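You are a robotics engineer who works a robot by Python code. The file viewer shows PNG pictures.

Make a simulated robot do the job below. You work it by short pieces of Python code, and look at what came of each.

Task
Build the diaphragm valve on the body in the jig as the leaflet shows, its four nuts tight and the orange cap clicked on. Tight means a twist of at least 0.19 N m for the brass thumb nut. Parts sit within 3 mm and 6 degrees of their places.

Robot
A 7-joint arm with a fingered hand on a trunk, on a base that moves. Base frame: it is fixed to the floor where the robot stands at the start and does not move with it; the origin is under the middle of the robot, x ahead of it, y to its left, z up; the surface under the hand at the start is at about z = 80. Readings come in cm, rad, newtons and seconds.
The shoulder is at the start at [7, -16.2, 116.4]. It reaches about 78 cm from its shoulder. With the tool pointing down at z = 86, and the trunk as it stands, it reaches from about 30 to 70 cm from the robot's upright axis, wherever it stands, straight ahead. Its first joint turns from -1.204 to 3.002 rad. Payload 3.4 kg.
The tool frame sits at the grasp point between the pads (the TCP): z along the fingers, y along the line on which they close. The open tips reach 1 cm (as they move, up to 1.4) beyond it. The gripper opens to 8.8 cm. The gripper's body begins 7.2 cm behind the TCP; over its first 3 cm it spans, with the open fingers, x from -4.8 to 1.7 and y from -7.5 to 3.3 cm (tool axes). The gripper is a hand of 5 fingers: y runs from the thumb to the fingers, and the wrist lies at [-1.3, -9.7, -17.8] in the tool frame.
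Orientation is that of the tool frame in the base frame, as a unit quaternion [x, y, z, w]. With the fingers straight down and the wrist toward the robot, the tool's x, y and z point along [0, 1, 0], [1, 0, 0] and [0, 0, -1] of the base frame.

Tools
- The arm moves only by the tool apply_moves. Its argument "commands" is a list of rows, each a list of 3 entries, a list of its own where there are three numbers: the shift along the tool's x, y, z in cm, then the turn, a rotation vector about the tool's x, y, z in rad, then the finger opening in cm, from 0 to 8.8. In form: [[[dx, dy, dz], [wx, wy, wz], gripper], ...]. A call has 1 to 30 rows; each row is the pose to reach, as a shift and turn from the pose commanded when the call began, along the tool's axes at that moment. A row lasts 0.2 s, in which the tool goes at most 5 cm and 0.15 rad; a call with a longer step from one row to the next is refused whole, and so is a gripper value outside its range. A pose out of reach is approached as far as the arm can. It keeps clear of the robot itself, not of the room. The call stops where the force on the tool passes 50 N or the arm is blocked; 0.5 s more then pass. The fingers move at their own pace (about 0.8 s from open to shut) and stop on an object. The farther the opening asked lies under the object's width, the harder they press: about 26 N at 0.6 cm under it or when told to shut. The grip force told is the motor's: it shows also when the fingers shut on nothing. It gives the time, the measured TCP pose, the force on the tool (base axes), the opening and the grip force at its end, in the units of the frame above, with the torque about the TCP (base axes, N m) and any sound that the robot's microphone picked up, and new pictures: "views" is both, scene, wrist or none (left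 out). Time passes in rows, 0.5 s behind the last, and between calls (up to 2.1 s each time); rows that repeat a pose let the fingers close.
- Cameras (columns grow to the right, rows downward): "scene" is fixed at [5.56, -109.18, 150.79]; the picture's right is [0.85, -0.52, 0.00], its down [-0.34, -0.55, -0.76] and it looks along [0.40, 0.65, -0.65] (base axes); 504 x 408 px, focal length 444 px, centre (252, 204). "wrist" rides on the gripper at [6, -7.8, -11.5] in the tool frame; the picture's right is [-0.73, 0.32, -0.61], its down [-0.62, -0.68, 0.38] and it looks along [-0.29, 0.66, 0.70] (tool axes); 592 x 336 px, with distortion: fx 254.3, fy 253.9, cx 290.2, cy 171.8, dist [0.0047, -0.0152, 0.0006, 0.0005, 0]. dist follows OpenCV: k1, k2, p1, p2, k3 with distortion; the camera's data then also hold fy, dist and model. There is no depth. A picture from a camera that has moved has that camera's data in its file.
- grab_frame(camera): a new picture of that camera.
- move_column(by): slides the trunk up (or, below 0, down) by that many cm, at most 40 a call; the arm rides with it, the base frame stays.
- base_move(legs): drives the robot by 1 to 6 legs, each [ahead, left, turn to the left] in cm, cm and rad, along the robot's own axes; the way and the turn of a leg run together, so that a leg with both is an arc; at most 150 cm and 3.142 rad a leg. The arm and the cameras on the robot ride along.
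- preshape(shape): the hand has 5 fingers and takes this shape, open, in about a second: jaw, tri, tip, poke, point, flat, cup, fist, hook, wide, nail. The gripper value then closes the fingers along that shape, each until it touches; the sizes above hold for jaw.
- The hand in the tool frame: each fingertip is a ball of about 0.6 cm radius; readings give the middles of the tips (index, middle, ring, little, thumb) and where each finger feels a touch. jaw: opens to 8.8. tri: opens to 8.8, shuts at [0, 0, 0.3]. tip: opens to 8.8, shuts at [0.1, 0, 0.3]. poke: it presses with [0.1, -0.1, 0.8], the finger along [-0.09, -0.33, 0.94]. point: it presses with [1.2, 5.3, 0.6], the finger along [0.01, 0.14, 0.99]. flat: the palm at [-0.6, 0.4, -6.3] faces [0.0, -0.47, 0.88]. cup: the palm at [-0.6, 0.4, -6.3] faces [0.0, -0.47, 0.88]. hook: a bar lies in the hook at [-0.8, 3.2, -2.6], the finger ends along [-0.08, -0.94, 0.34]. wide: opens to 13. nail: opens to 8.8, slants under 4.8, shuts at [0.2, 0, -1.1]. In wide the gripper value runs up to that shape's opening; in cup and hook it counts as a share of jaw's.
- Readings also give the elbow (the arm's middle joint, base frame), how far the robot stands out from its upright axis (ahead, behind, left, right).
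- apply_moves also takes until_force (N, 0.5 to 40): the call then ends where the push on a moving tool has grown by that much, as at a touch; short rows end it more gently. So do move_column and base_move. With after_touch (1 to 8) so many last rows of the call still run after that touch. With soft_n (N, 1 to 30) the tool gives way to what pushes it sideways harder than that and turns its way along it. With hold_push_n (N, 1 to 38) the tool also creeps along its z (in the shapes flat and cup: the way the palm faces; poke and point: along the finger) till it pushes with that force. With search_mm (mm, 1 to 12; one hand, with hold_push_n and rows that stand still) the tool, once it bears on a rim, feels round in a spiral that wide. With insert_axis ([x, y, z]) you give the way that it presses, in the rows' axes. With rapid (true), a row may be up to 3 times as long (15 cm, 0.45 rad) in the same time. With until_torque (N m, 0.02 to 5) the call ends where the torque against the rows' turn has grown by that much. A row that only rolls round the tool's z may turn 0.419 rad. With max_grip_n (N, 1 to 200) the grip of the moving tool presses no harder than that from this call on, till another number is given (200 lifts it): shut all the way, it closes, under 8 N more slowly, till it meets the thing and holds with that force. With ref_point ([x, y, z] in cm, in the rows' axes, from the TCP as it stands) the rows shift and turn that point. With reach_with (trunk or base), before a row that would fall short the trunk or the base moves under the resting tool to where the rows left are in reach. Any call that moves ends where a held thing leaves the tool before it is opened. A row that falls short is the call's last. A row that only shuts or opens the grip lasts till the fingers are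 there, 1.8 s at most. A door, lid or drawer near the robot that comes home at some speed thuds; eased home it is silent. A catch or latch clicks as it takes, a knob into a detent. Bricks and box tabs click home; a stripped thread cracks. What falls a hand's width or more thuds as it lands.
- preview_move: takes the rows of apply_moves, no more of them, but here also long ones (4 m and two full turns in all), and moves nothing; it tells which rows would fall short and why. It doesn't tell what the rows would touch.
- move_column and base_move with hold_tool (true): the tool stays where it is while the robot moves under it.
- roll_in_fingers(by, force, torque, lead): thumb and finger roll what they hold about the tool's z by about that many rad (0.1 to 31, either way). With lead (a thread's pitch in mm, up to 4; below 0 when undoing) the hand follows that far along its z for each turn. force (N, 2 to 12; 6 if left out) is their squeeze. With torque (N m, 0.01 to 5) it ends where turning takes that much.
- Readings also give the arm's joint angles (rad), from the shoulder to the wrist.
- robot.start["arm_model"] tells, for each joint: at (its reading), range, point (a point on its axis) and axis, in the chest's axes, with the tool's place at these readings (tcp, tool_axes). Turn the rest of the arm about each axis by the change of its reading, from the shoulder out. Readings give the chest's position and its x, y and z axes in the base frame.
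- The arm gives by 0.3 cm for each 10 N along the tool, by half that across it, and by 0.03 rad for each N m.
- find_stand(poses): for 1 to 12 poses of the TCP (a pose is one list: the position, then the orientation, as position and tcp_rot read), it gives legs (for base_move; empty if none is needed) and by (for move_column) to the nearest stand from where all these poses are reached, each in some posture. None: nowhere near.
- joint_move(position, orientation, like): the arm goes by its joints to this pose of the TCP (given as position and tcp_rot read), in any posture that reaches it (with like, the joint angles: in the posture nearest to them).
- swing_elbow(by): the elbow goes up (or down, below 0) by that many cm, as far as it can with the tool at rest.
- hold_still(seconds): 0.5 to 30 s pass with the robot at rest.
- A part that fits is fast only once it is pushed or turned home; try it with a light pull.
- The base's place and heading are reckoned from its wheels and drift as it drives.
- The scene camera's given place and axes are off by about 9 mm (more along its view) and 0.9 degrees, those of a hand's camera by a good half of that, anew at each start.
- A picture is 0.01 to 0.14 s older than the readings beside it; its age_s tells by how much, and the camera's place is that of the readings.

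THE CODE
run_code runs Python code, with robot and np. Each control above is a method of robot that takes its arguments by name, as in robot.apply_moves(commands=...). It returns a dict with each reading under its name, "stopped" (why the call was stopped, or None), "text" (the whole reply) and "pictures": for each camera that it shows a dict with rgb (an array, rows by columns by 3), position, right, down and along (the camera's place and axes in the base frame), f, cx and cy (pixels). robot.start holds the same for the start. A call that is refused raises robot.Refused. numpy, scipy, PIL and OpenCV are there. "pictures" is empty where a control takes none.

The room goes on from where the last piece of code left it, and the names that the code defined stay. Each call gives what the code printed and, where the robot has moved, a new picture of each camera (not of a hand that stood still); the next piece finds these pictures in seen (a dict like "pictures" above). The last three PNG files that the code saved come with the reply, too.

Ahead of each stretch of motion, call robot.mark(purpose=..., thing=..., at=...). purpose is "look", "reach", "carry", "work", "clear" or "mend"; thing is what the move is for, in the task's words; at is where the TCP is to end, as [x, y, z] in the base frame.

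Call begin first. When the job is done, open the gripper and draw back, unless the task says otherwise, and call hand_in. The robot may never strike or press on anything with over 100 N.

Request:
begin()

```text
The code runs in /workdir/runs/start0.
time: 0.0
position: [35.84, -41.43, 118.35]
tcp_rot: [0.707, 0.707, 0.001, -0.001]
wrist_force: [-0.3, -0.7, 0.0]
moment: [0.0, 0.03, -0.01]
grip_width: 8.79
grasp_force: 0.0
shape: jaw
fingertips: [[0.45, 4.97, 0.21], [-1.01, 5.0, 0.29], [-2.2, 4.96, -0.03], [-3.58, 4.85, -1.6], [0.0, -4.98, 0.04]]
joint angles: [0.623, 2.08, -0.302, 1.897, 1.993, -1.134, 0.157]
elbow: [0.77, -43.73, 129.67]
trunk travel left (down, up): [-65.0, 29.0]
robot x, y, heading: [0.14, -0.22, 0.0]
stands out: [42.3, 26.1, 26.1, 50.8]
chest position: [-0.1, -0.39, 116.38]
chest axes: [[1.0, 0.0, 0.0003], [0.0, 1.0, 0.0024], [-0.0003, -0.0024, 1.0]]
at 0 s; pictures: scene, wrist
```

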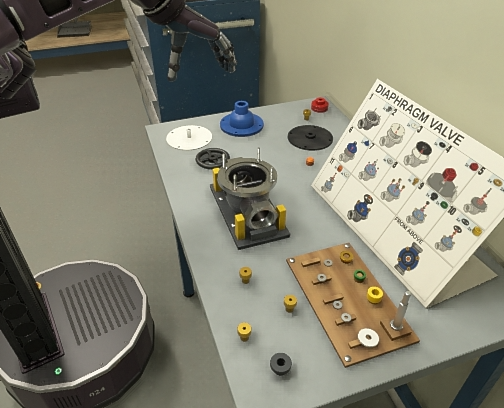

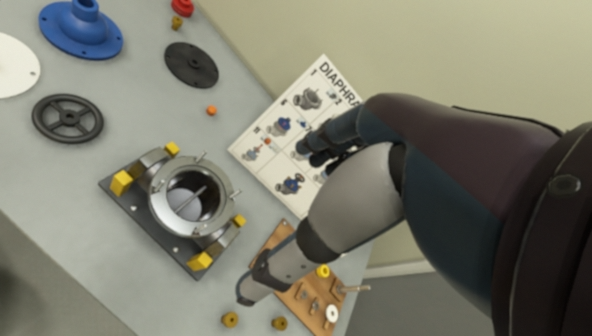

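```python
import numpy as np, cv2
from PIL import Image
print(robot.start.keys())
for k,v in robot.start.items():
    if k not in ('pictures','text'): print(k, v)
for c,p in robot.start['pictures'].items():
    print(c, {k:(v if k!='rgb' else v.shape) for k,v in p.items()})
def stack(cam,n=12):
    ims=[]
    for i in range(n):
        r=robot.grab_frame(camera=cam)
        p=r['pictures'][cam]
        ims.append(p['rgb'].astype(np.float32))
    q=dict(p); q['rgb']=np.mean(ims,0)
    return q
def crop(p,x0,y0,x1,y1,s,name,interp=cv2.INTER_CUBIC):
    im=p['rgb'] if isinstance(p,dict) else p
    c=im[y0:y1,x0:x1].astype(np.float32)
    c=cv2.resize(c,None,fx=s,fy=s,interpolation=interp)
    Image.fromarray(np.clip(c,0,255).astype(np.uint8)).save(name)
S0=stack('scene'); W0=stack('wrist')
crop(S0,300,70,504,315,5,'leaf.png')
crop(S0,140,80,360,260,5,'far.png')
crop(S0,220,230,440,390,5,'near.png')
```

```text
dict_keys(['stopped', 'text', 'time', 'position', 'tcp_rot', 'wrist_force', 'moment', 'grip_width', 'grasp_force', 'shape', 'fingertips', 'joint angles', 'elbow', 'trunk travel left (down, up)', 'robot x, y, heading', 'stands out', 'chest position', 'chest axes', 'pictures', 'arm_model'])
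stopped None
time 0.0
position [35.84, -41.43, 118.35]
tcp_rot [0.707, 0.707, 0.001, -0.001]
wrist_force [-0.3, -0.7, 0.0]
moment [0.0, 0.03, -0.01]
grip_width 8.79
grasp_force 0.0
shape jaw
fingertips [[0.45, 4.97, 0.21], [-1.01, 5.0, 0.29], [-2.2, 4.96, -0.03], [-3.58, 4.85, -1.6], [0.0, -4.98, 0.04]]
joint angles [0.623, 2.08, -0.302, 1.897, 1.993, -1.134, 0.157]
elbow [0.77, -43.73, 129.67]
trunk travel left (down, up) [-65.0, 29.0]
robot x, y, heading [0.14, -0.22, 0.0]
stands out [42.3, 26.1, 26.1, 50.8]
chest position [-0.1, -0.39, 116.38]
chest axes [[1.0, 0.0, 0.0003], [0.0, 1.0, 0.0024], [-0.0003, -0.0024, 1.0]]
arm_model {'at': [0.62291, 2.08061, -0.30177, 1.89647, 1.99334, -1.13499, 0.15656], 'range': [[-1.15192, 2.96706], [-0.40143, 2.56563], [-2.56563, 2.56563], [0.03491, 2.51327], [-2.86234, 2.86234], [-1.41372, 1.41372], [-3.00197, 3.00197]], 'point': [[7.03, -9.23, 0.02], [7.03, -15.88, 0.04], [4.4, -23.97, 3.73], [0.89, -43.23, 13.34], [9.06, -44.53, 16.41], [26.27, -42.0, 19.97], [29.57, -42.01, 15.58]], 'axis': [[0.0, -1.0, 0.0024], [-0.8124, -0.0014, -0.5832], [-0.2846, -0.8719, 0.3986], [-0.2446, 0.4681, 0.8492], [0.9692, 0.1424, 0.2007], [0.1249, -0.9874, 0.0973], [0.6014, -0.0026, -0.799]], 'slides': [False, False, False, False, False, False, False], 'tcp': [35.94, -40.8, 2.18], 'tool_axes': [[-0.0004, 1.0, -0.0036], [1.0, 0.0004, -0.0005], [-0.0005, -0.0036, -1.0]]}
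scene {'position': array([   5.56, -109.18,  150.79]), 'right': array([ 0.8518, -0.5239,  0.    ]), 'down': array([-0.3398, -0.5523, -0.7612]), 'along': array([ 0.3988,  0.6484, -0.6485]), 'f': 444.4, 'cx': 252.0, 'cy': 204.0, 'age_s': 0.018, 'rgb': (408, 504, 3)}
wrist {'position': array([ 28.15, -35.41, 129.75]), 'right': array([ 0.3242, -0.7257,  0.6068]), 'down': array([-0.6814, -0.6241, -0.3823]), 'along': array([ 0.6561, -0.2895, -0.6969]), 'f': 254.3, 'cx': 290.2, 'cy': 171.8, 'fy': 253.9, 'dist': array([ 0.0047, -0.0152,  0.0006,  0.0005,  0.    ]), 'model': 'radial', 'age_s': 0.021, 'rgb': (336, 592, 3)}
at 0 s; pictures: leaf.png, far.png, near.png
```

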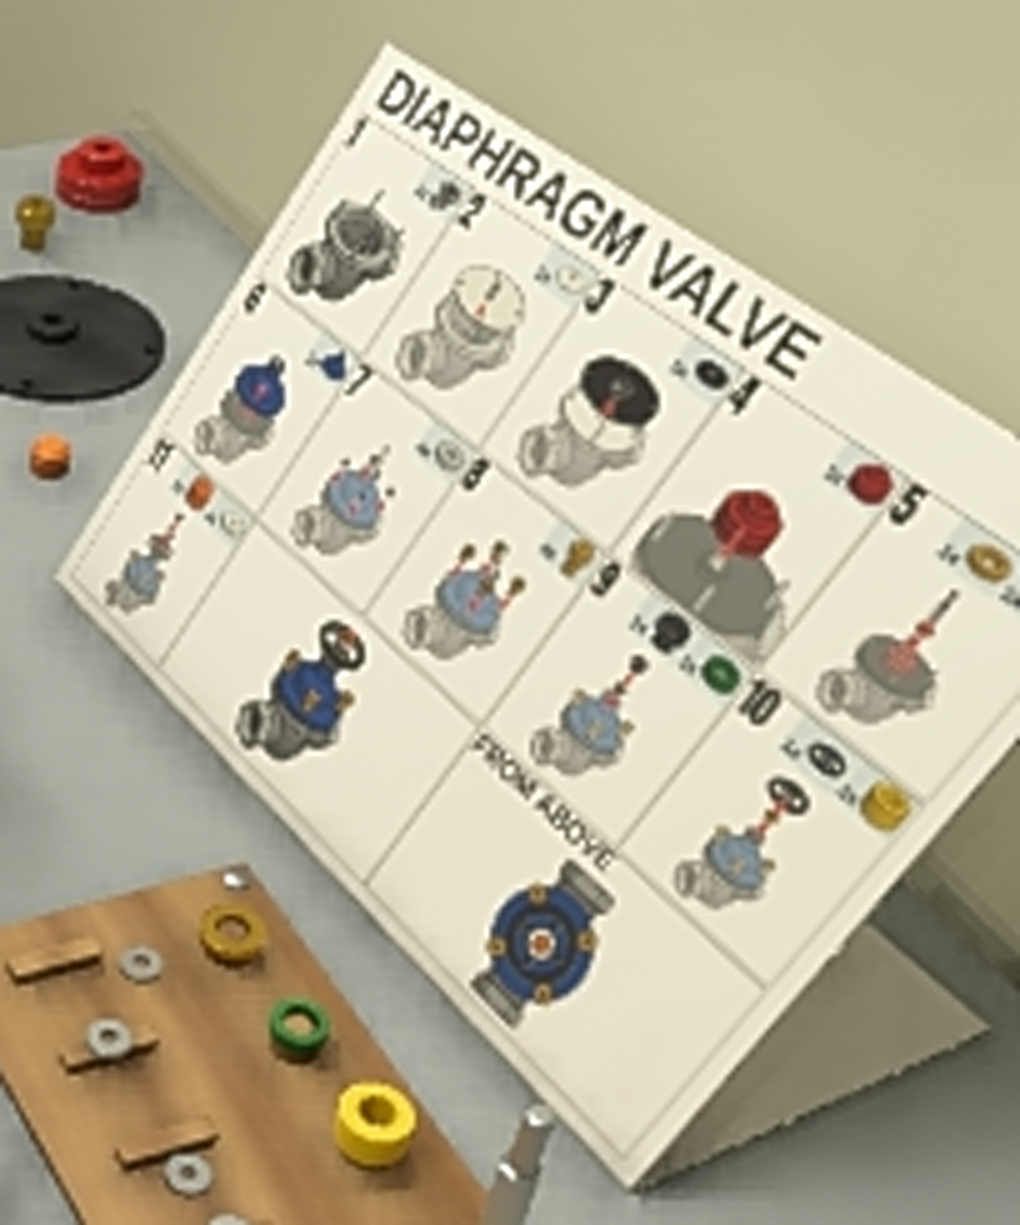

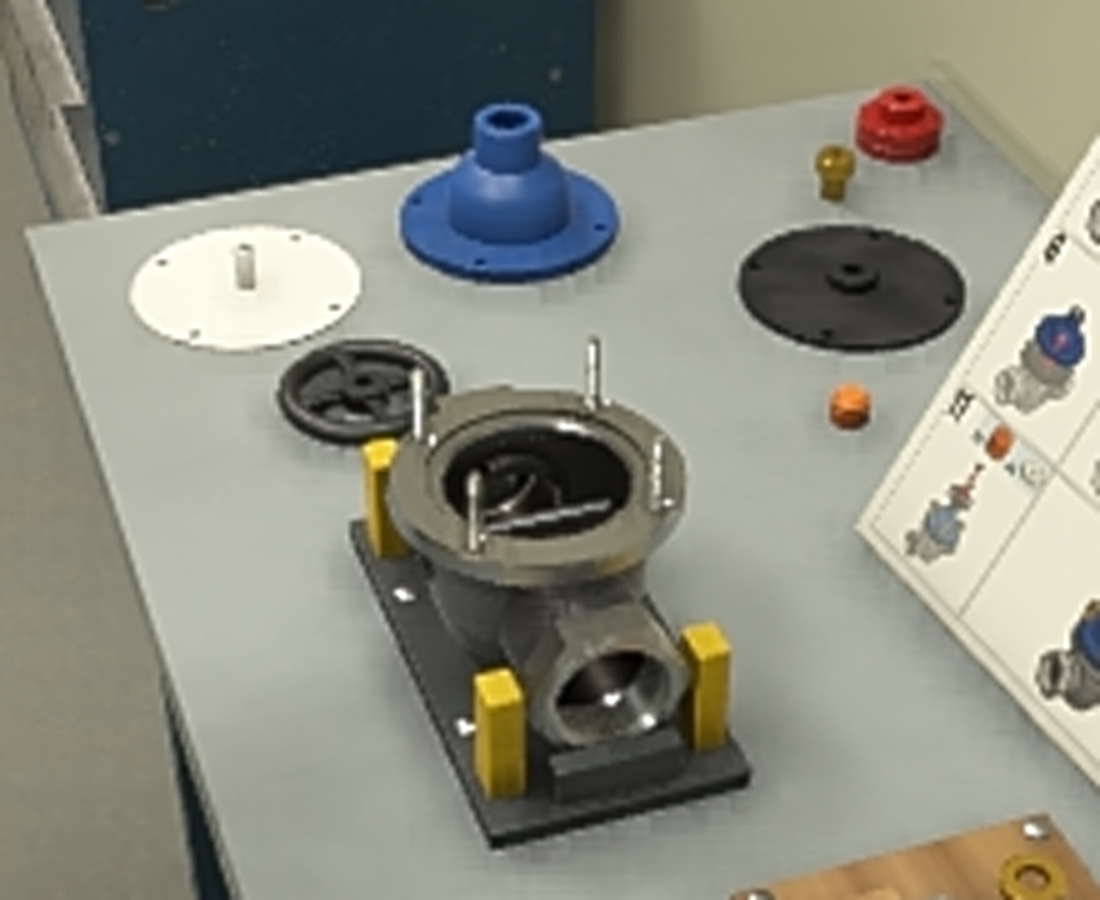

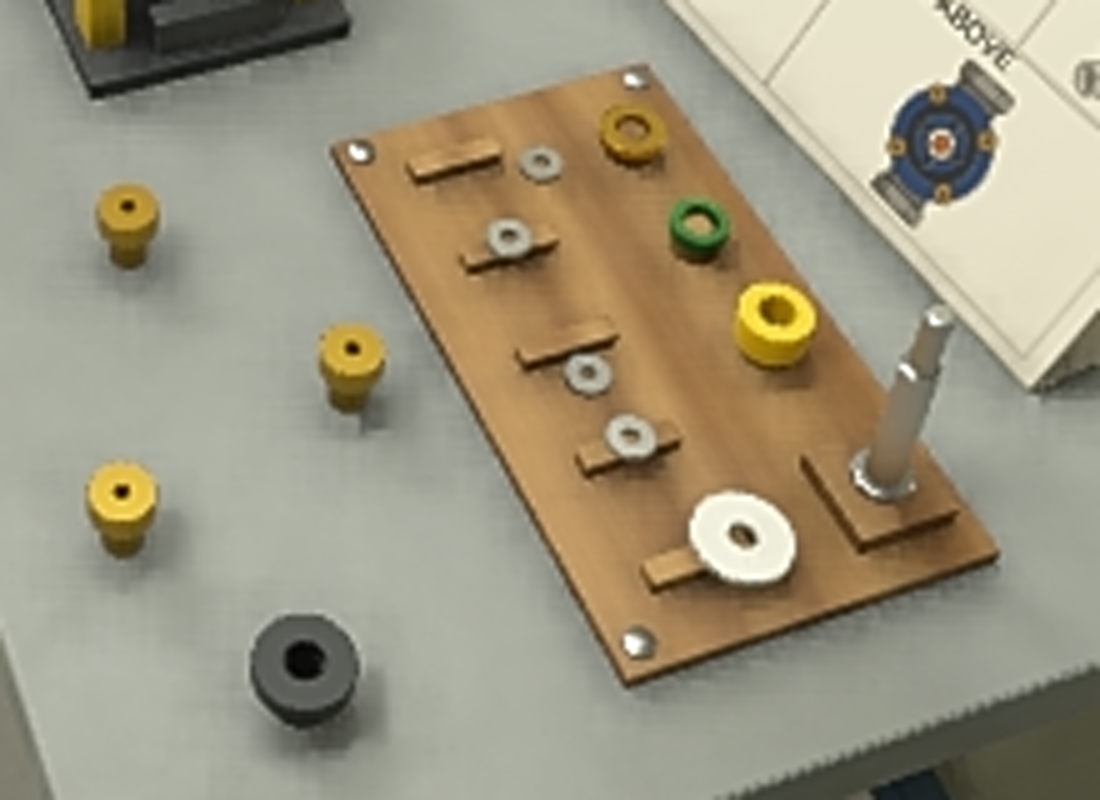

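```python
S0=stack('scene',30); W0=stack('wrist',20)
crop(W0,0,0,300,336,4,'w1.png')
crop(W0,200,40,400,336,4,'w2.png')
# leaflet corners in scene
tl=np.array([300+387/5,70+42/5])-0.5; bl=np.array([300+55/5,70+578/5])-0.5; br=np.array([300+632/5,70+1190/5])-0.5
def ray(p,u,v):
    if 'dist' in p:
        K=np.array([[p['f'],0,p['cx']],[0,p['fy'],p['cy']],[0,0,1]])
        x,y=cv2.undistortPoints(np.array([[[u,v]]],float),K,np.array(p['dist']))[0,0]
    else:
        x=(u-p['cx'])/p['f']; y=(v-p['cy'])/p['f']
    d=np.array(p['along'])+x*np.array(p['right'])+y*np.array(p['down'])
    return np.array(p['position'],float), d/np.linalg.norm(d)
def onz(p,u,v,z):
    o,d=ray(p,u,v); return o+d*(z-o[2])/d[2]
def proj(p,X):
    X=np.atleast_2d(np.array(X,float))-np.array(p['position'])
    x=X@p['right']/(X@p['along']); y=X@p['down']/(X@p['along'])
    if 'dist' in p:
        k1,k2,p1,p2,k3=p['dist']; r2=x*x+y*y
        f=1+k1*r2+k2*r2*r2+k3*r2**3
        x,y=x*f+2*p1*x*y+p2*(r2+2*x*x), y*f+p1*(r2+2*y*y)+2*p2*x*y
    return np.stack([p['cx']+p['f']*x,p['cy']+p.get('fy',p['f'])*y],1)
def tri(obs):
    A=np.zeros((3,3));b=np.zeros(3)
    for p,u,v in obs:
        o,d=ray(p,u,v); M=np.eye(3)-np.outer(d,d); A+=M; b+=M@o
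    X=np.linalg.solve(A,b)
    return X,[np.round(proj(p,X)[0]-[u,v],1) for p,u,v in obs]
BL=onz(S0,*bl,80.2); BR=onz(S0,*br,80.2); print(BL,BR)
TL,e=tri([(S0,*tl),(W0,324,54)]); print(TL,e)
def rect(p,O,ex,ey,w,h,s):
    xs,ys=np.meshgrid(np.arange(int(w*s))/s,np.arange(int(h*s))/s)
    P=O+xs.reshape(-1,1)*ex+ys.reshape(-1,1)*ey
    uv=proj(p,P).astype(np.float32)
    return cv2.remap(p['rgb'].astype(np.float32),uv[:,0].reshape(xs.shape),uv[:,1].reshape(xs.shape),cv2.INTER_CUBIC)
ex=(BR-BL)/np.linalg.norm(BR-BL); ey=(BL-TL)/np.linalg.norm(BL-TL)
im=rect(S0,TL,ex,ey,np.linalg.norm(BR-BL),np.linalg.norm(BL-TL),40)
Image.fromarray(np.clip(im,0,255).astype(np.uint8)).save('leaf.png')
```

```text
[ 65.75318865 -40.10268234  80.2       ] [ 61.37863909 -82.27343125  80.2       ]
[ 82.22914869 -40.59235011 106.02505908] [array([ 0.5, -1.4]), array([-1. ,  1.4])]
at 0 s; pictures: w1.png, w2.png, leaf.png
```

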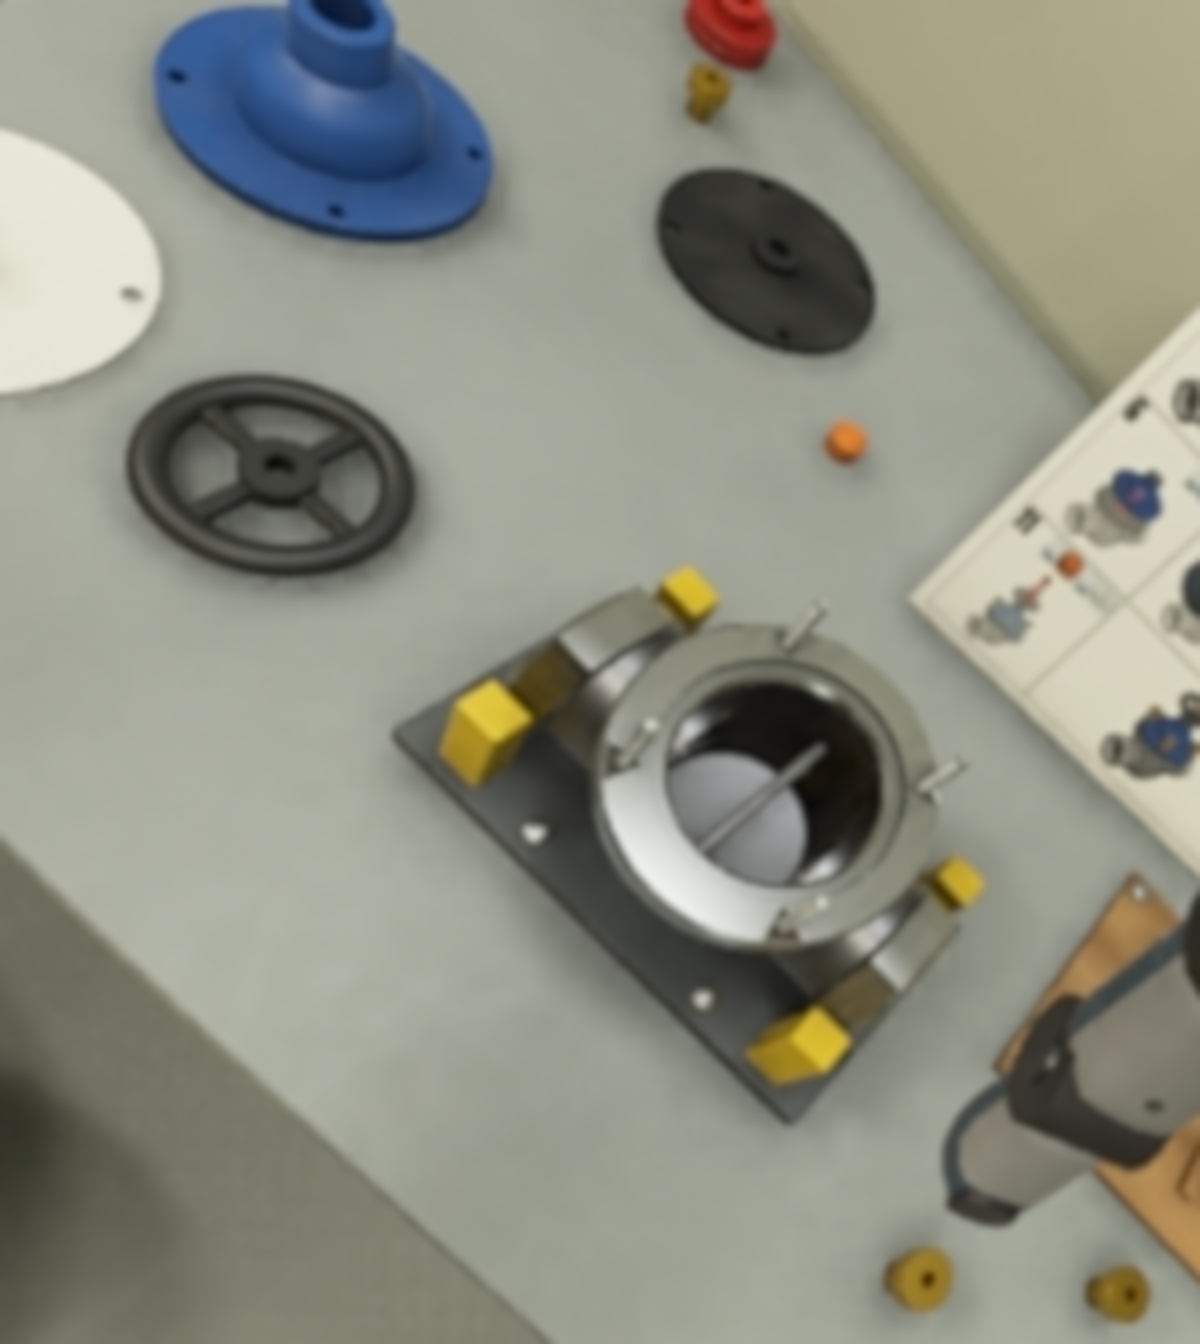

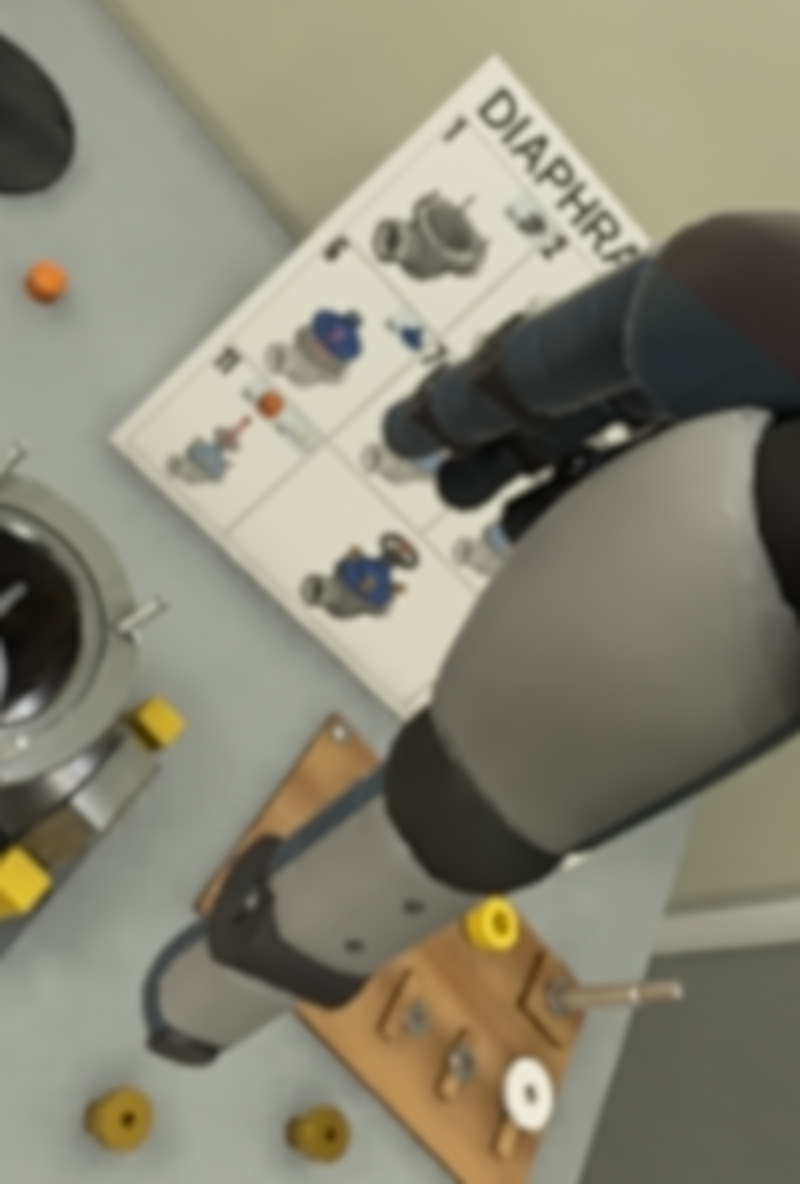

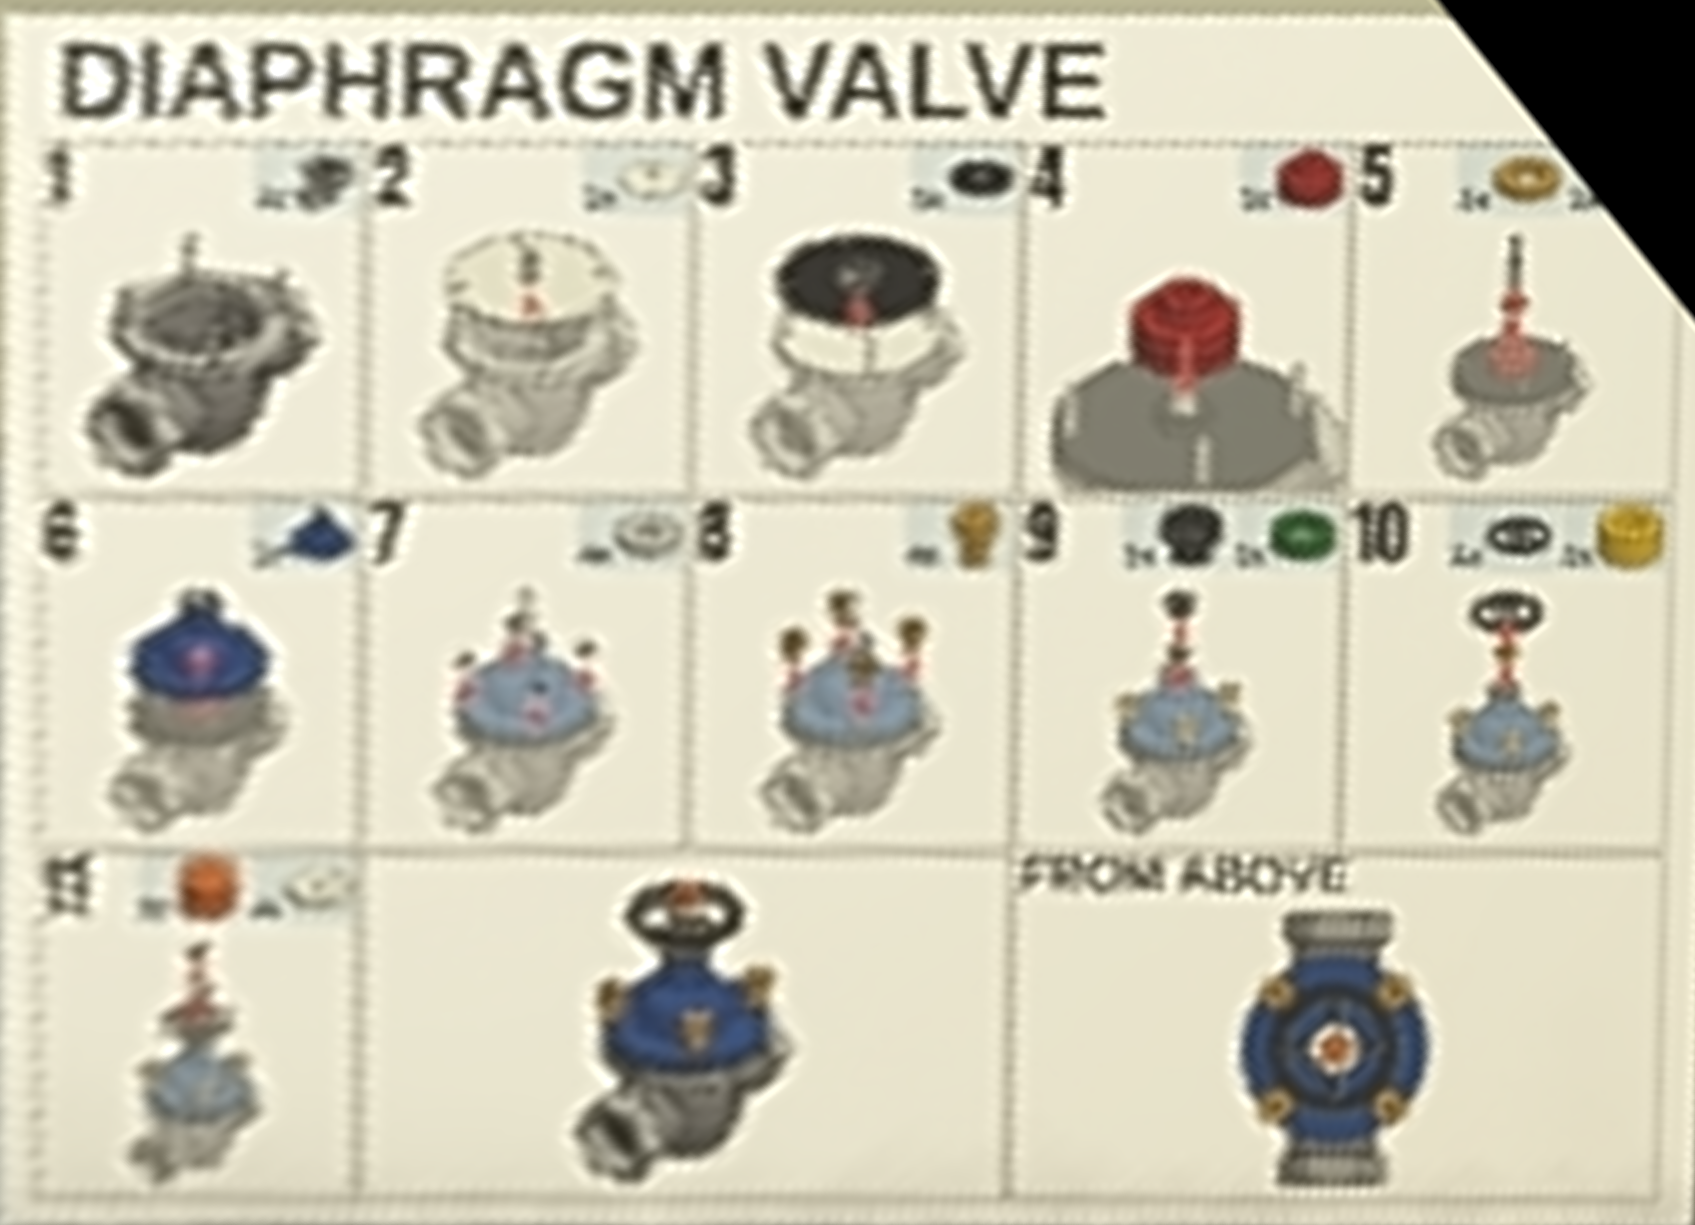

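```python
def F(u,v): return (140+u/5-0.4,80+v/5-0.4)
def N(u,v): return (220+u/5-0.4,230+v/5-0.4)
def W1(u,v): return (u/4-0.375,v/4-0.375)
def W2(u,v): return (200+u/4-0.375,40+v/4-0.375)
pts={
'studA_top':(F(417,372),W1(652,725)),
'studB_top':(F(594,341),W1(822,607)),
'studC_top':(F(659,441),W1(962,765)),
'studD_top':(F(474,476),W1(820,905)),
'studA_bot':(F(421,441),W1(618,765)),
'studB_bot':(F(594,407),W1(787,645)),
'studC_bot':(F(657,507),W1(924,793)),
'studD_bot':(F(476,547),W1(782,930)),
'screw1':(F(403,594),W1(534,832)),
'screw2':(F(465,725),W1(702,998)),
'orange':(F(850,403),W1(846,440)),
'blackhub':(F(853,270),W1(778,247)),
'wheelhub':(F(364,380),W1(279,464)),
'blue_h1':(F(480,262),W1(335,210)),
'blue_h2':(F(600,228),W1(474,153)),
'blue_h3':(F(417,202),W1(177,76)),
'white_h':(F(335,307),W1(131,294)),
'nut1':(N(128,206),W1(927,1279)),
'nut2':(N(352,348),W1(1129,1294)),
'nut4':(F(835,155),W1(712,78)),
'bscrew':(N(635,78),W1(1139,892)),
'disc':(N(742,535),W2(530,1094)),
'yellow':(N(776,311),W2(499,923)),
'spindle_top':(N(938,316),W2(678,990)),
'post_fl':(F(498,682),W1(818,1040)),
'post_fr':(F(707,638),W1(960,880)),
'post_bl':(F(380,450),W1(498,712)),
}
for k,(a,b) in pts.items():
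    X,e=tri([(S0,*a),(W0,*b)]); print(k,np.round(X,1),e)
for k,a,z in [('white',F(246,288),80.2),('red',F(900,140),80.5),('nut3',N(122,492),82.5),('gland',N(305,660),82.5),('brass',N(632,130),81),('green',N(699,225),81.3),('w1',N(541,163),80.8),('w2',N(509,237),81.2),('w3',N(588,373),80.8),('w4',N(631,436),81.2)]:
    print(k,np.round(onz(S0,*a,z),1))
for a in [F(27,228),F(925,75),(237,407),(503,366)]: print(np.round(onz(S0,*a,80),1))
```

```text
studA_top [ 44.6 -33.5  93.7] [array([ 0.9, -0.6]), array([-1.5,  1.2])]
studB_top [ 53.  -35.2  93.5] [array([ 0.8, -0.7]), array([-1.1,  1.1])]
studC_top [ 51.1 -43.6  93.6] [array([ 0.7, -0.6]), array([-0.9,  0.9])]
studD_top [ 42.7 -41.9  93.8] [array([ 0.7, -0.4]), array([-1. ,  0.9])]
studA_bot [ 44.5 -33.4  89.6] [array([ 0.4, -0.2]), array([-0.6,  0.5])]
studB_bot [ 53.1 -35.2  89.6] [array([ 0.6, -0.5]), array([-0.8,  0.8])]
studC_bot [ 51.  -43.7  89.9] [array([ 0.7, -0.6]), array([-0.8,  0.8])]
studD_bot [ 42.6 -41.9  89.9] [array([ 0.6, -0.3]), array([-0.8,  0.8])]
screw1 [ 43.8 -32.2  79.8] [array([ 0.9, -0.4]), array([-1.3,  1. ])]
screw2 [ 41.7 -42.3  79.9] [array([ 1.1, -0.5]), array([-1.3,  1.2])]
orange [ 73.7 -29.7  79.3] [array([ 0.8, -0.9]), array([-1.,  1.])]
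blackhub [ 82.5 -18.5  79.4] [array([ 0.9, -1.2]), array([-1.1,  1.3])]
wheelhub [ 51.  -14.1  79.6] [array([ 0.5, -0.2]), array([-0.8,  0.5])]
blue_h1 [63.9 -5.  78.6] [array([ 0.6, -0.5]), array([-1. ,  0.8])]
blue_h2 [72.5 -5.3 78.7] [array([ 0.8, -0.8]), array([-1.2,  1.2])]
blue_h3 [64.4  4.1 78.3] [array([ 0.6, -0.5]), array([-1.1,  0.8])]
white_h [54.1 -4.2 78.1] [array([ 0.3, -0.1]), array([-0.6,  0.3])]
nut1 [ 36.2 -57.3  81.7] [array([ 1.5, -0.7]), array([-1.4,  1.7])]
nut2 [ 40.  -67.8  81.6] [array([ 1.7, -1. ]), array([-1.2,  1.7])]
nut4 [88.5 -8.5 81. ] [array([ 0.8, -1.4]), array([-1.2,  1.7])]
bscrew [ 60.6 -60.8  79.3] [array([ 1.2, -1.1]), array([-1. ,  1.1])]
disc [ 47.8 -81.3  80.4] [array([ 1.9, -1.4]), array([-1.1,  1.6])]
yellow [ 55.2 -74.9  81.5] [array([ 1.5, -1.3]), array([-1. ,  1.3])]
spindle_top [ 54.  -82.   89.7] [array([ 1.6, -1.4]), array([-1. ,  1.3])]
post_fl [ 41.1 -46.3  86. ] [array([ 0.7, -0.4]), array([-0.9,  0.9])]
post_fr [ 50.8 -48.4  85.7] [array([ 0.9, -0.6]), array([-0.9,  0.9])]
post_bl [ 44.8 -28.6  86.1] [array([ 0.9, -0.5]), array([-1.5,  1.1])]
white [49.  -2.7 80.2]
red [93.1 -9.1 80.5]
nut3 [ 28.5 -69.2  82.5]
gland [ 30.3 -78.   82.5]
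brass [ 56.7 -64.3  81. ]
green [ 55.3 -70.   81.3]
w1 [ 52.3 -63.7  80.8]
w2 [ 48.4 -66.4  81.2]
w3 [ 47.  -73.   80.8]
w4 [ 46.3 -76.3  81.2]
[40.6 11.1 80. ]
[101.   -1.9  80. ]
[ 20.8 -79.8  80. ]
[ 63.4 -97.6  80. ]
at 0 s; pictures: none, as the robot has not moved
```

```python
import time
print([m for m in dir(robot) if not m.startswith('_')])
print('leg',onz(S0,188,296,0), 'leg2', onz(S0,410,407,40))
crop(S0,0,0,260,408,3,'a.png')
crop(S0,370,280,430,350,14,'b.png')
crop(S0,180,135,290,210,10,'c.png')
r=robot.grab_frame(camera='wrist'); print(r.keys()); print(r['text'])
```

```text
['Refused', 'start']
leg [44.05474389  4.8381889   0.        ] leg2 [ 66.32867674 -85.84270613  40.        ]
dict_keys(['stopped', 'text', 'taken', 'pictures'])
taken
at 0 s; pictures: a.png, b.png, c.png
```

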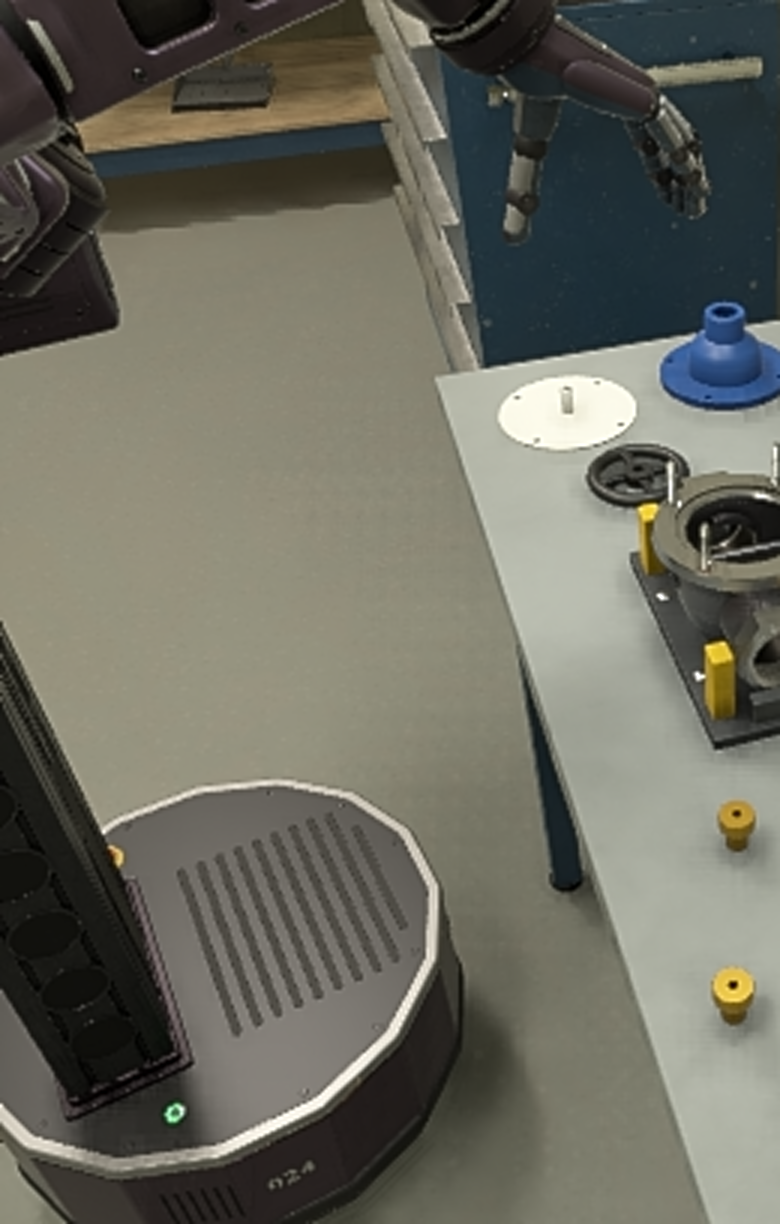

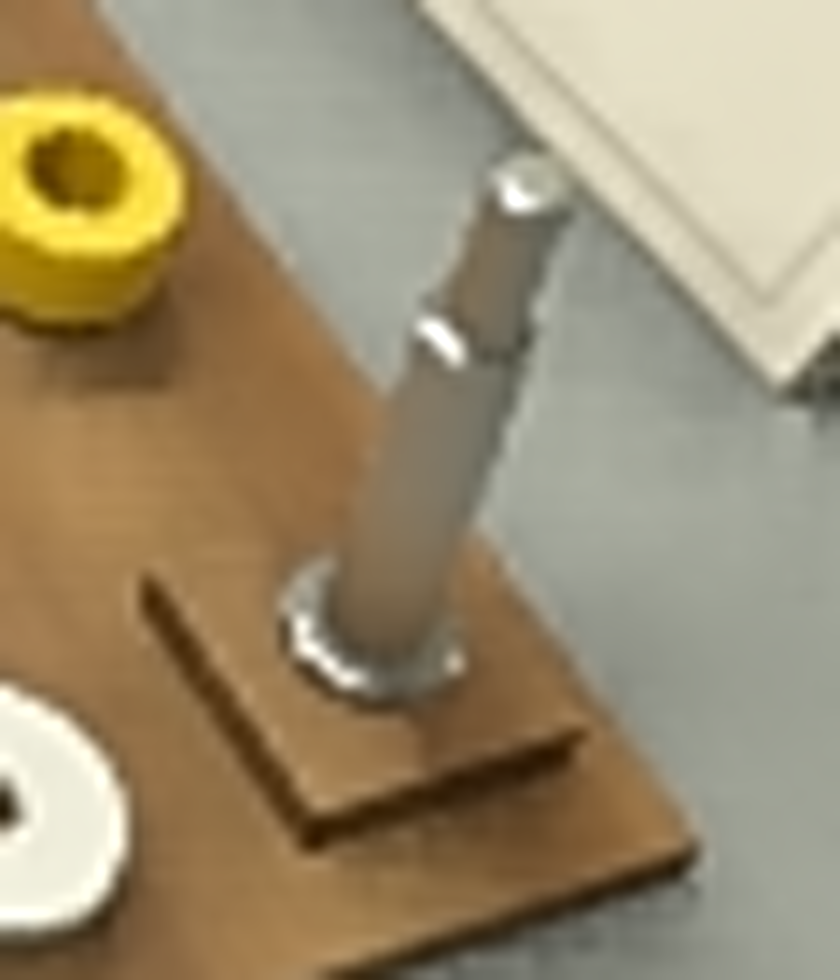

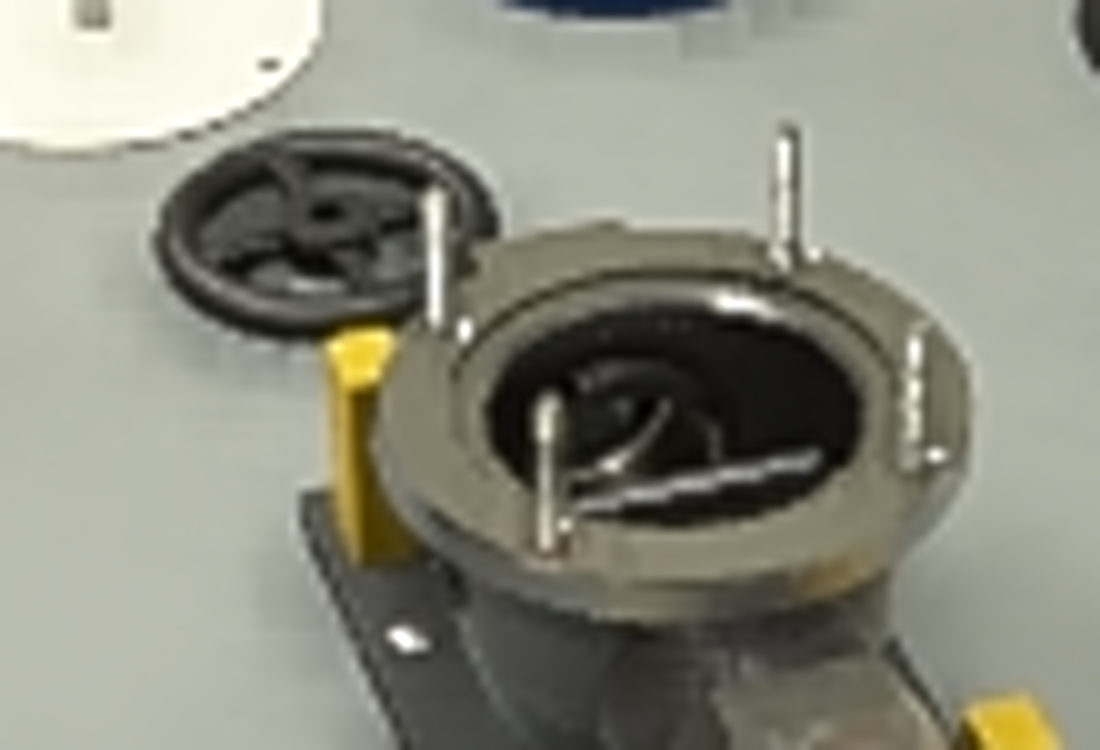

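```python
from scipy.spatial.transform import Rotation as Rot, Slerp
from scipy.optimize import least_squares
AM=robot.start['arm_model']
Q0=np.array(AM['at']); PT=np.array(AM['point']); AX=np.array(AM['axis']); AX/=np.linalg.norm(AX,axis=1)[:,None]
RNG=np.array(AM['range']); T0=np.array(AM['tcp']); R0=Rot.from_matrix(np.array(AM['tool_axes']).T).as_matrix()
def fk(q):
    R=np.eye(3); t=np.zeros(3); P=[];A=[]
    for i in range(7):
        P.append(R@PT[i]+t); A.append(R@AX[i])
        Ri=Rot.from_rotvec(AX[i]*(q[i]-Q0[i])).as_matrix()
        t=t+R@(PT[i]-Ri@PT[i]); R=R@Ri
    return R@T0+t, R@R0, np.array(P), np.array(A)
RD=np.array([[0,1,0],[1,0,0],[0,0,-1]],float).T
def Rz(a): return Rot.from_rotvec([0,0,a]).as_matrix()
def Ry(yaw_deg): return Rz(np.radians(yaw_deg))@RD
def ik(p,R,q,iters=60,marg=0.05):
    q=np.array(q,float)
    for it in range(iters):
        t,Rq,P,A=fk(q)
        e=np.r_[(p-t),20*Rot.from_matrix(R@Rq.T).as_rotvec()]
        if np.linalg.norm(e)<0.02: break
        J=np.r_[np.cross(A,t-P).T,20*A.T]
        free=np.ones(7,bool)
        for k in range(3):
            Jf=J*free
            dq=Jf.T@np.linalg.solve(Jf@Jf.T+0.5*np.eye(6),e)
            bad=((q+dq<RNG[:,0]+marg)|(q+dq>RNG[:,1]-marg))&free&(((q<=RNG[:,0]+marg+1e-6)&(dq<0))|((q>=RNG[:,1]-marg-1e-6)&(dq>0)))
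            if not bad.any(): break
            free&=~bad
        dq*=min(1,0.3/np.abs(dq).max())
        q=np.clip(q+dq,RNG[:,0]+marg,RNG[:,1]-marg)
    return q,np.linalg.norm(e)
def feas(X,yaw,base,chz,n=4):
    bx,by,h=base
    p=Rz(-h)@(np.array(X,float)-[bx,by,chz]); R=Rz(-h)@Ry(yaw)
    rs=np.random.RandomState(0)
    for k in range(n):
        q,e=ik(p,R,Q0+(rs.randn(7)*0.5 if k else 0))
        if e<0.1: return q
    return None
items={'white':(49,-2.7,82),'valve':(47.8,-38.5,93),'valveHi':(47.8,-38.5,110),'black':(81,-20,81),'red':(93,-9,83),'nut4':(88,-9,82),'bonnet':(66,-2,87),'spindle':(54,-82,88),'w1':(52,-64,81),'w4':(46,-76,81),'gland':(30,-78,82),'orange':(73,-30,81),'wheel':(50,-16,81)}
t=time.time()
for base,chz in [((0,0,0),116),((12,-18,0),116),((24,-18,0),110),((22,-20,0.5),110)]:
    print(base,chz)
    for k,X in items.items():
        ok=[y for y in range(-120,150,15) if feas(X,y,base,chz,2) is not None]
        print('  ',k,ok)
print(time.time()-t)
```

```text
(0, 0, 0) 116
   white [75, 90, 105, 120, 135]
   valve [-105, -90, -75, -60, -45, -30, -15, 0, 15, 30, 45, 60, 75, 90]
   valveHi [-75, -60, -45, -30, -15, 0, 15, 30, 45, 60]
   black []
   red []
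   nut4 []
   bonnet []
   spindle []
   w1 []
   w4 []
   gland []
   orange []
   wheel [0, 15, 30, 45, 60, 75, 90, 105, 120, 135]
(12, -18, 0) 116
   white [105, 120, 135]
   valve [45, 60, 75, 90, 105, 120, 135]
   valveHi [30, 45, 60, 75, 90, 105]
   black []
   red []
   nut4 []
   bonnet []
   spindle [-120, -105, -90, -75, -60, -45, -30, -15, 0]
   w1 [-105, -90, -75, -60, -45, -30, -15, 0, 15, 30, 45, 60, 75]
   w4 [-120, -105, -90, -75, -60, -45, -30, -15, 0, 15, 30, 45]
   gland [-120, -105, -90, -75, -60, -45, -30, -15, 0, 15, 30]
   orange [45, 60, 75]
   wheel [60, 75, 90, 105, 120, 135]
(24, -18, 0) 110
   white [90, 105, 120, 135]
   valve [105, 120, 135]
   valveHi [60, 75, 90]
   black []
   red []
   nut4 []
   bonnet []
   spindle [-120, -105, -90, -75, -60, -45, -30, -15, 0, 15]
   w1 [-120, -105, -90, -75, -60, -45, -30, -15, 0, 15, 30, 45, 60, 75, 90, 105, 120, 135]
   w4 [-120, -105, -90, -75, -60, -45, -30, -15, 0, 15, 30, 45, 60]
   gland [-120, -105, -90, -75, -60, -45, -30, -15, 0, 15, 30]
   orange [45, 60, 75, 90, 105, 120, 135]
   wheel [105, 120, 135]
(22, -20, 0.5) 110
   white [90, 105, 120, 135]
   valve []
   valveHi []
   black [-15, 0, 15, 30, 45, 60, 75, 90, 105, 120, 135]
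   red [45, 60]
   nut4 [45, 60, 75, 90]
   bonnet [135]
   spindle [-120, -105, -90, -75, -60, -45, -30, -15, 0, 15]
   w1 [-120, -105, -90, -75, -60, -45, -30, -15, 0, 15, 30, 45, 60, 75, 90, 105, 120, 135]
   w4 [-120, -105, -90, -75, -60, -45, 15, 30, 45]
   gland [-120, -105, -90]
   orange [-75, -60, -45, -15, 0, 15, 30, 45, 60, 75, 90, 105, 120, 135]
   wheel [135]
22.198309659957886
at 0 s; pictures: none, as the robot has not moved
```

```python
def quat(R): return [float(x) for x in Rot.from_matrix(R).as_quat()]
cur=dict(p=np.array(robot.start['position']),R=Rot.from_quat(robot.start['tcp_rot']).as_matrix())
def rel(p,R,g):
    return [[float(x) for x in cur['R'].T@(np.array(p,float)-cur['p'])],[float(x) for x in Rot.from_matrix(cur['R'].T@R).as_rotvec()],float(g)]
for yaw in (0,30,60,90):
    r=robot.preview_move(commands=[rel((49,-2.7,95),Ry(yaw),3),rel((49,-2.7,82),Ry(yaw),3)]); print(yaw,r['text'])
for k in ('white','black','red','nut4','bonnet','spindle','gland','orange'):
  for yaw in (0,45):
    r=robot.find_stand(poses=[list(map(float,items[k]))+quat(Ry(yaw))]); print(k,yaw,r['text'])
```

```text
0 would fall short: row 1, 2 (row 1: joint 1, 2 at its end (1 is at the shoulder); short by 4.8 cm and 0.0 rad; another posture of the arm reaches the last pose; with reach_with the robot looks for a place from which the rows are in reach)
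fingertips at the last pose, as now bent (base frame): [[53.9, -2.1, 81.8], [54.0, -3.5, 81.7], [54.1, -4.9, 82.0], [53.9, -6.2, 83.6], [44.0, -2.6, 81.9]]
30 would fall short: row 1, 2 (row 1: joint 1, 2 at its end (1 is at the shoulder); short by 1.4 cm and 0.017 rad; another posture of the arm reaches the last pose; with reach_with the robot looks for a place from which the rows are in reach)
fingertips at the last pose, as now bent (base frame): [[53.0, 0.3, 81.7], [53.8, -0.9, 81.7], [54.5, -2.1, 82.0], [55.0, -3.3, 83.6], [44.7, -5.1, 81.9]]
60 would fall short: row 1, 2 (row 1: joint 1, 2 at its end (1 is at the shoulder); short by 0.5 cm and 0.017 rad; another posture of the arm reaches the last pose; with reach_with the robot looks for a place from which the rows are in reach)
fingertips at the last pose, as now bent (base frame): [[51.1, 1.9, 81.7], [52.3, 1.3, 81.6], [53.5, 0.6, 81.9], [54.6, -0.2, 83.5], [46.6, -6.9, 81.9]]
90 would fall short: row 1, 2 (row 1: joint 1, 2 at its end (1 is at the shoulder); short by 2.4 cm and 0.087 rad; another posture of the arm reaches the last pose; with reach_with the robot looks for a place from which the rows are in reach)
fingertips at the last pose, as now bent (base frame): [[48.5, 2.3, 81.7], [49.9, 2.4, 81.6], [51.3, 2.4, 81.9], [52.6, 2.2, 83.5], [49.1, -7.6, 81.9]]
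white 0 legs: []
by: 0.0
white 45 legs: []
by: 0.0
black 0 legs: [[22.5, -15.0, 0.0]]
by: -10.0
black 45 legs: [[22.5, -15.0, 0.0]]
by: -10.0
red 0 legs: [[45.0, 37.5, 0.0]]
by: -10.0
red 45 legs: [[30.0, -22.5, 0.0], [0.0, 0.0, 0.262]]
by: -10.0
nut4 0 legs: [[22.5, -15.0, 0.0], [0.0, 0.0, 0.524]]
by: -10.0
nut4 45 legs: [[30.0, -22.5, 0.0], [0.0, 0.0, 0.262]]
by: -10.0
bonnet 0 legs: [[7.5, 0.0, 0.0]]
by: 0.0
bonnet 45 legs: [[7.5, 0.0, 0.0]]
by: -10.0
spindle 0 legs: [[15.0, -30.0, 0.0]]
by: 0.0
spindle 45 legs: [[15.0, -37.5, 0.0]]
by: 0.0
gland 0 legs: [[0.0, -22.5, 0.0]]
by: 0.0
gland 45 legs: [[7.5, -30.0, 0.0]]
by: 0.0
orange 0 legs: [[15.0, -7.5, 0.0]]
by: 0.0
orange 45 legs: [[22.5, -15.0, 0.0]]
by: 0.0
at 0 s; pictures: scene, wrist
```

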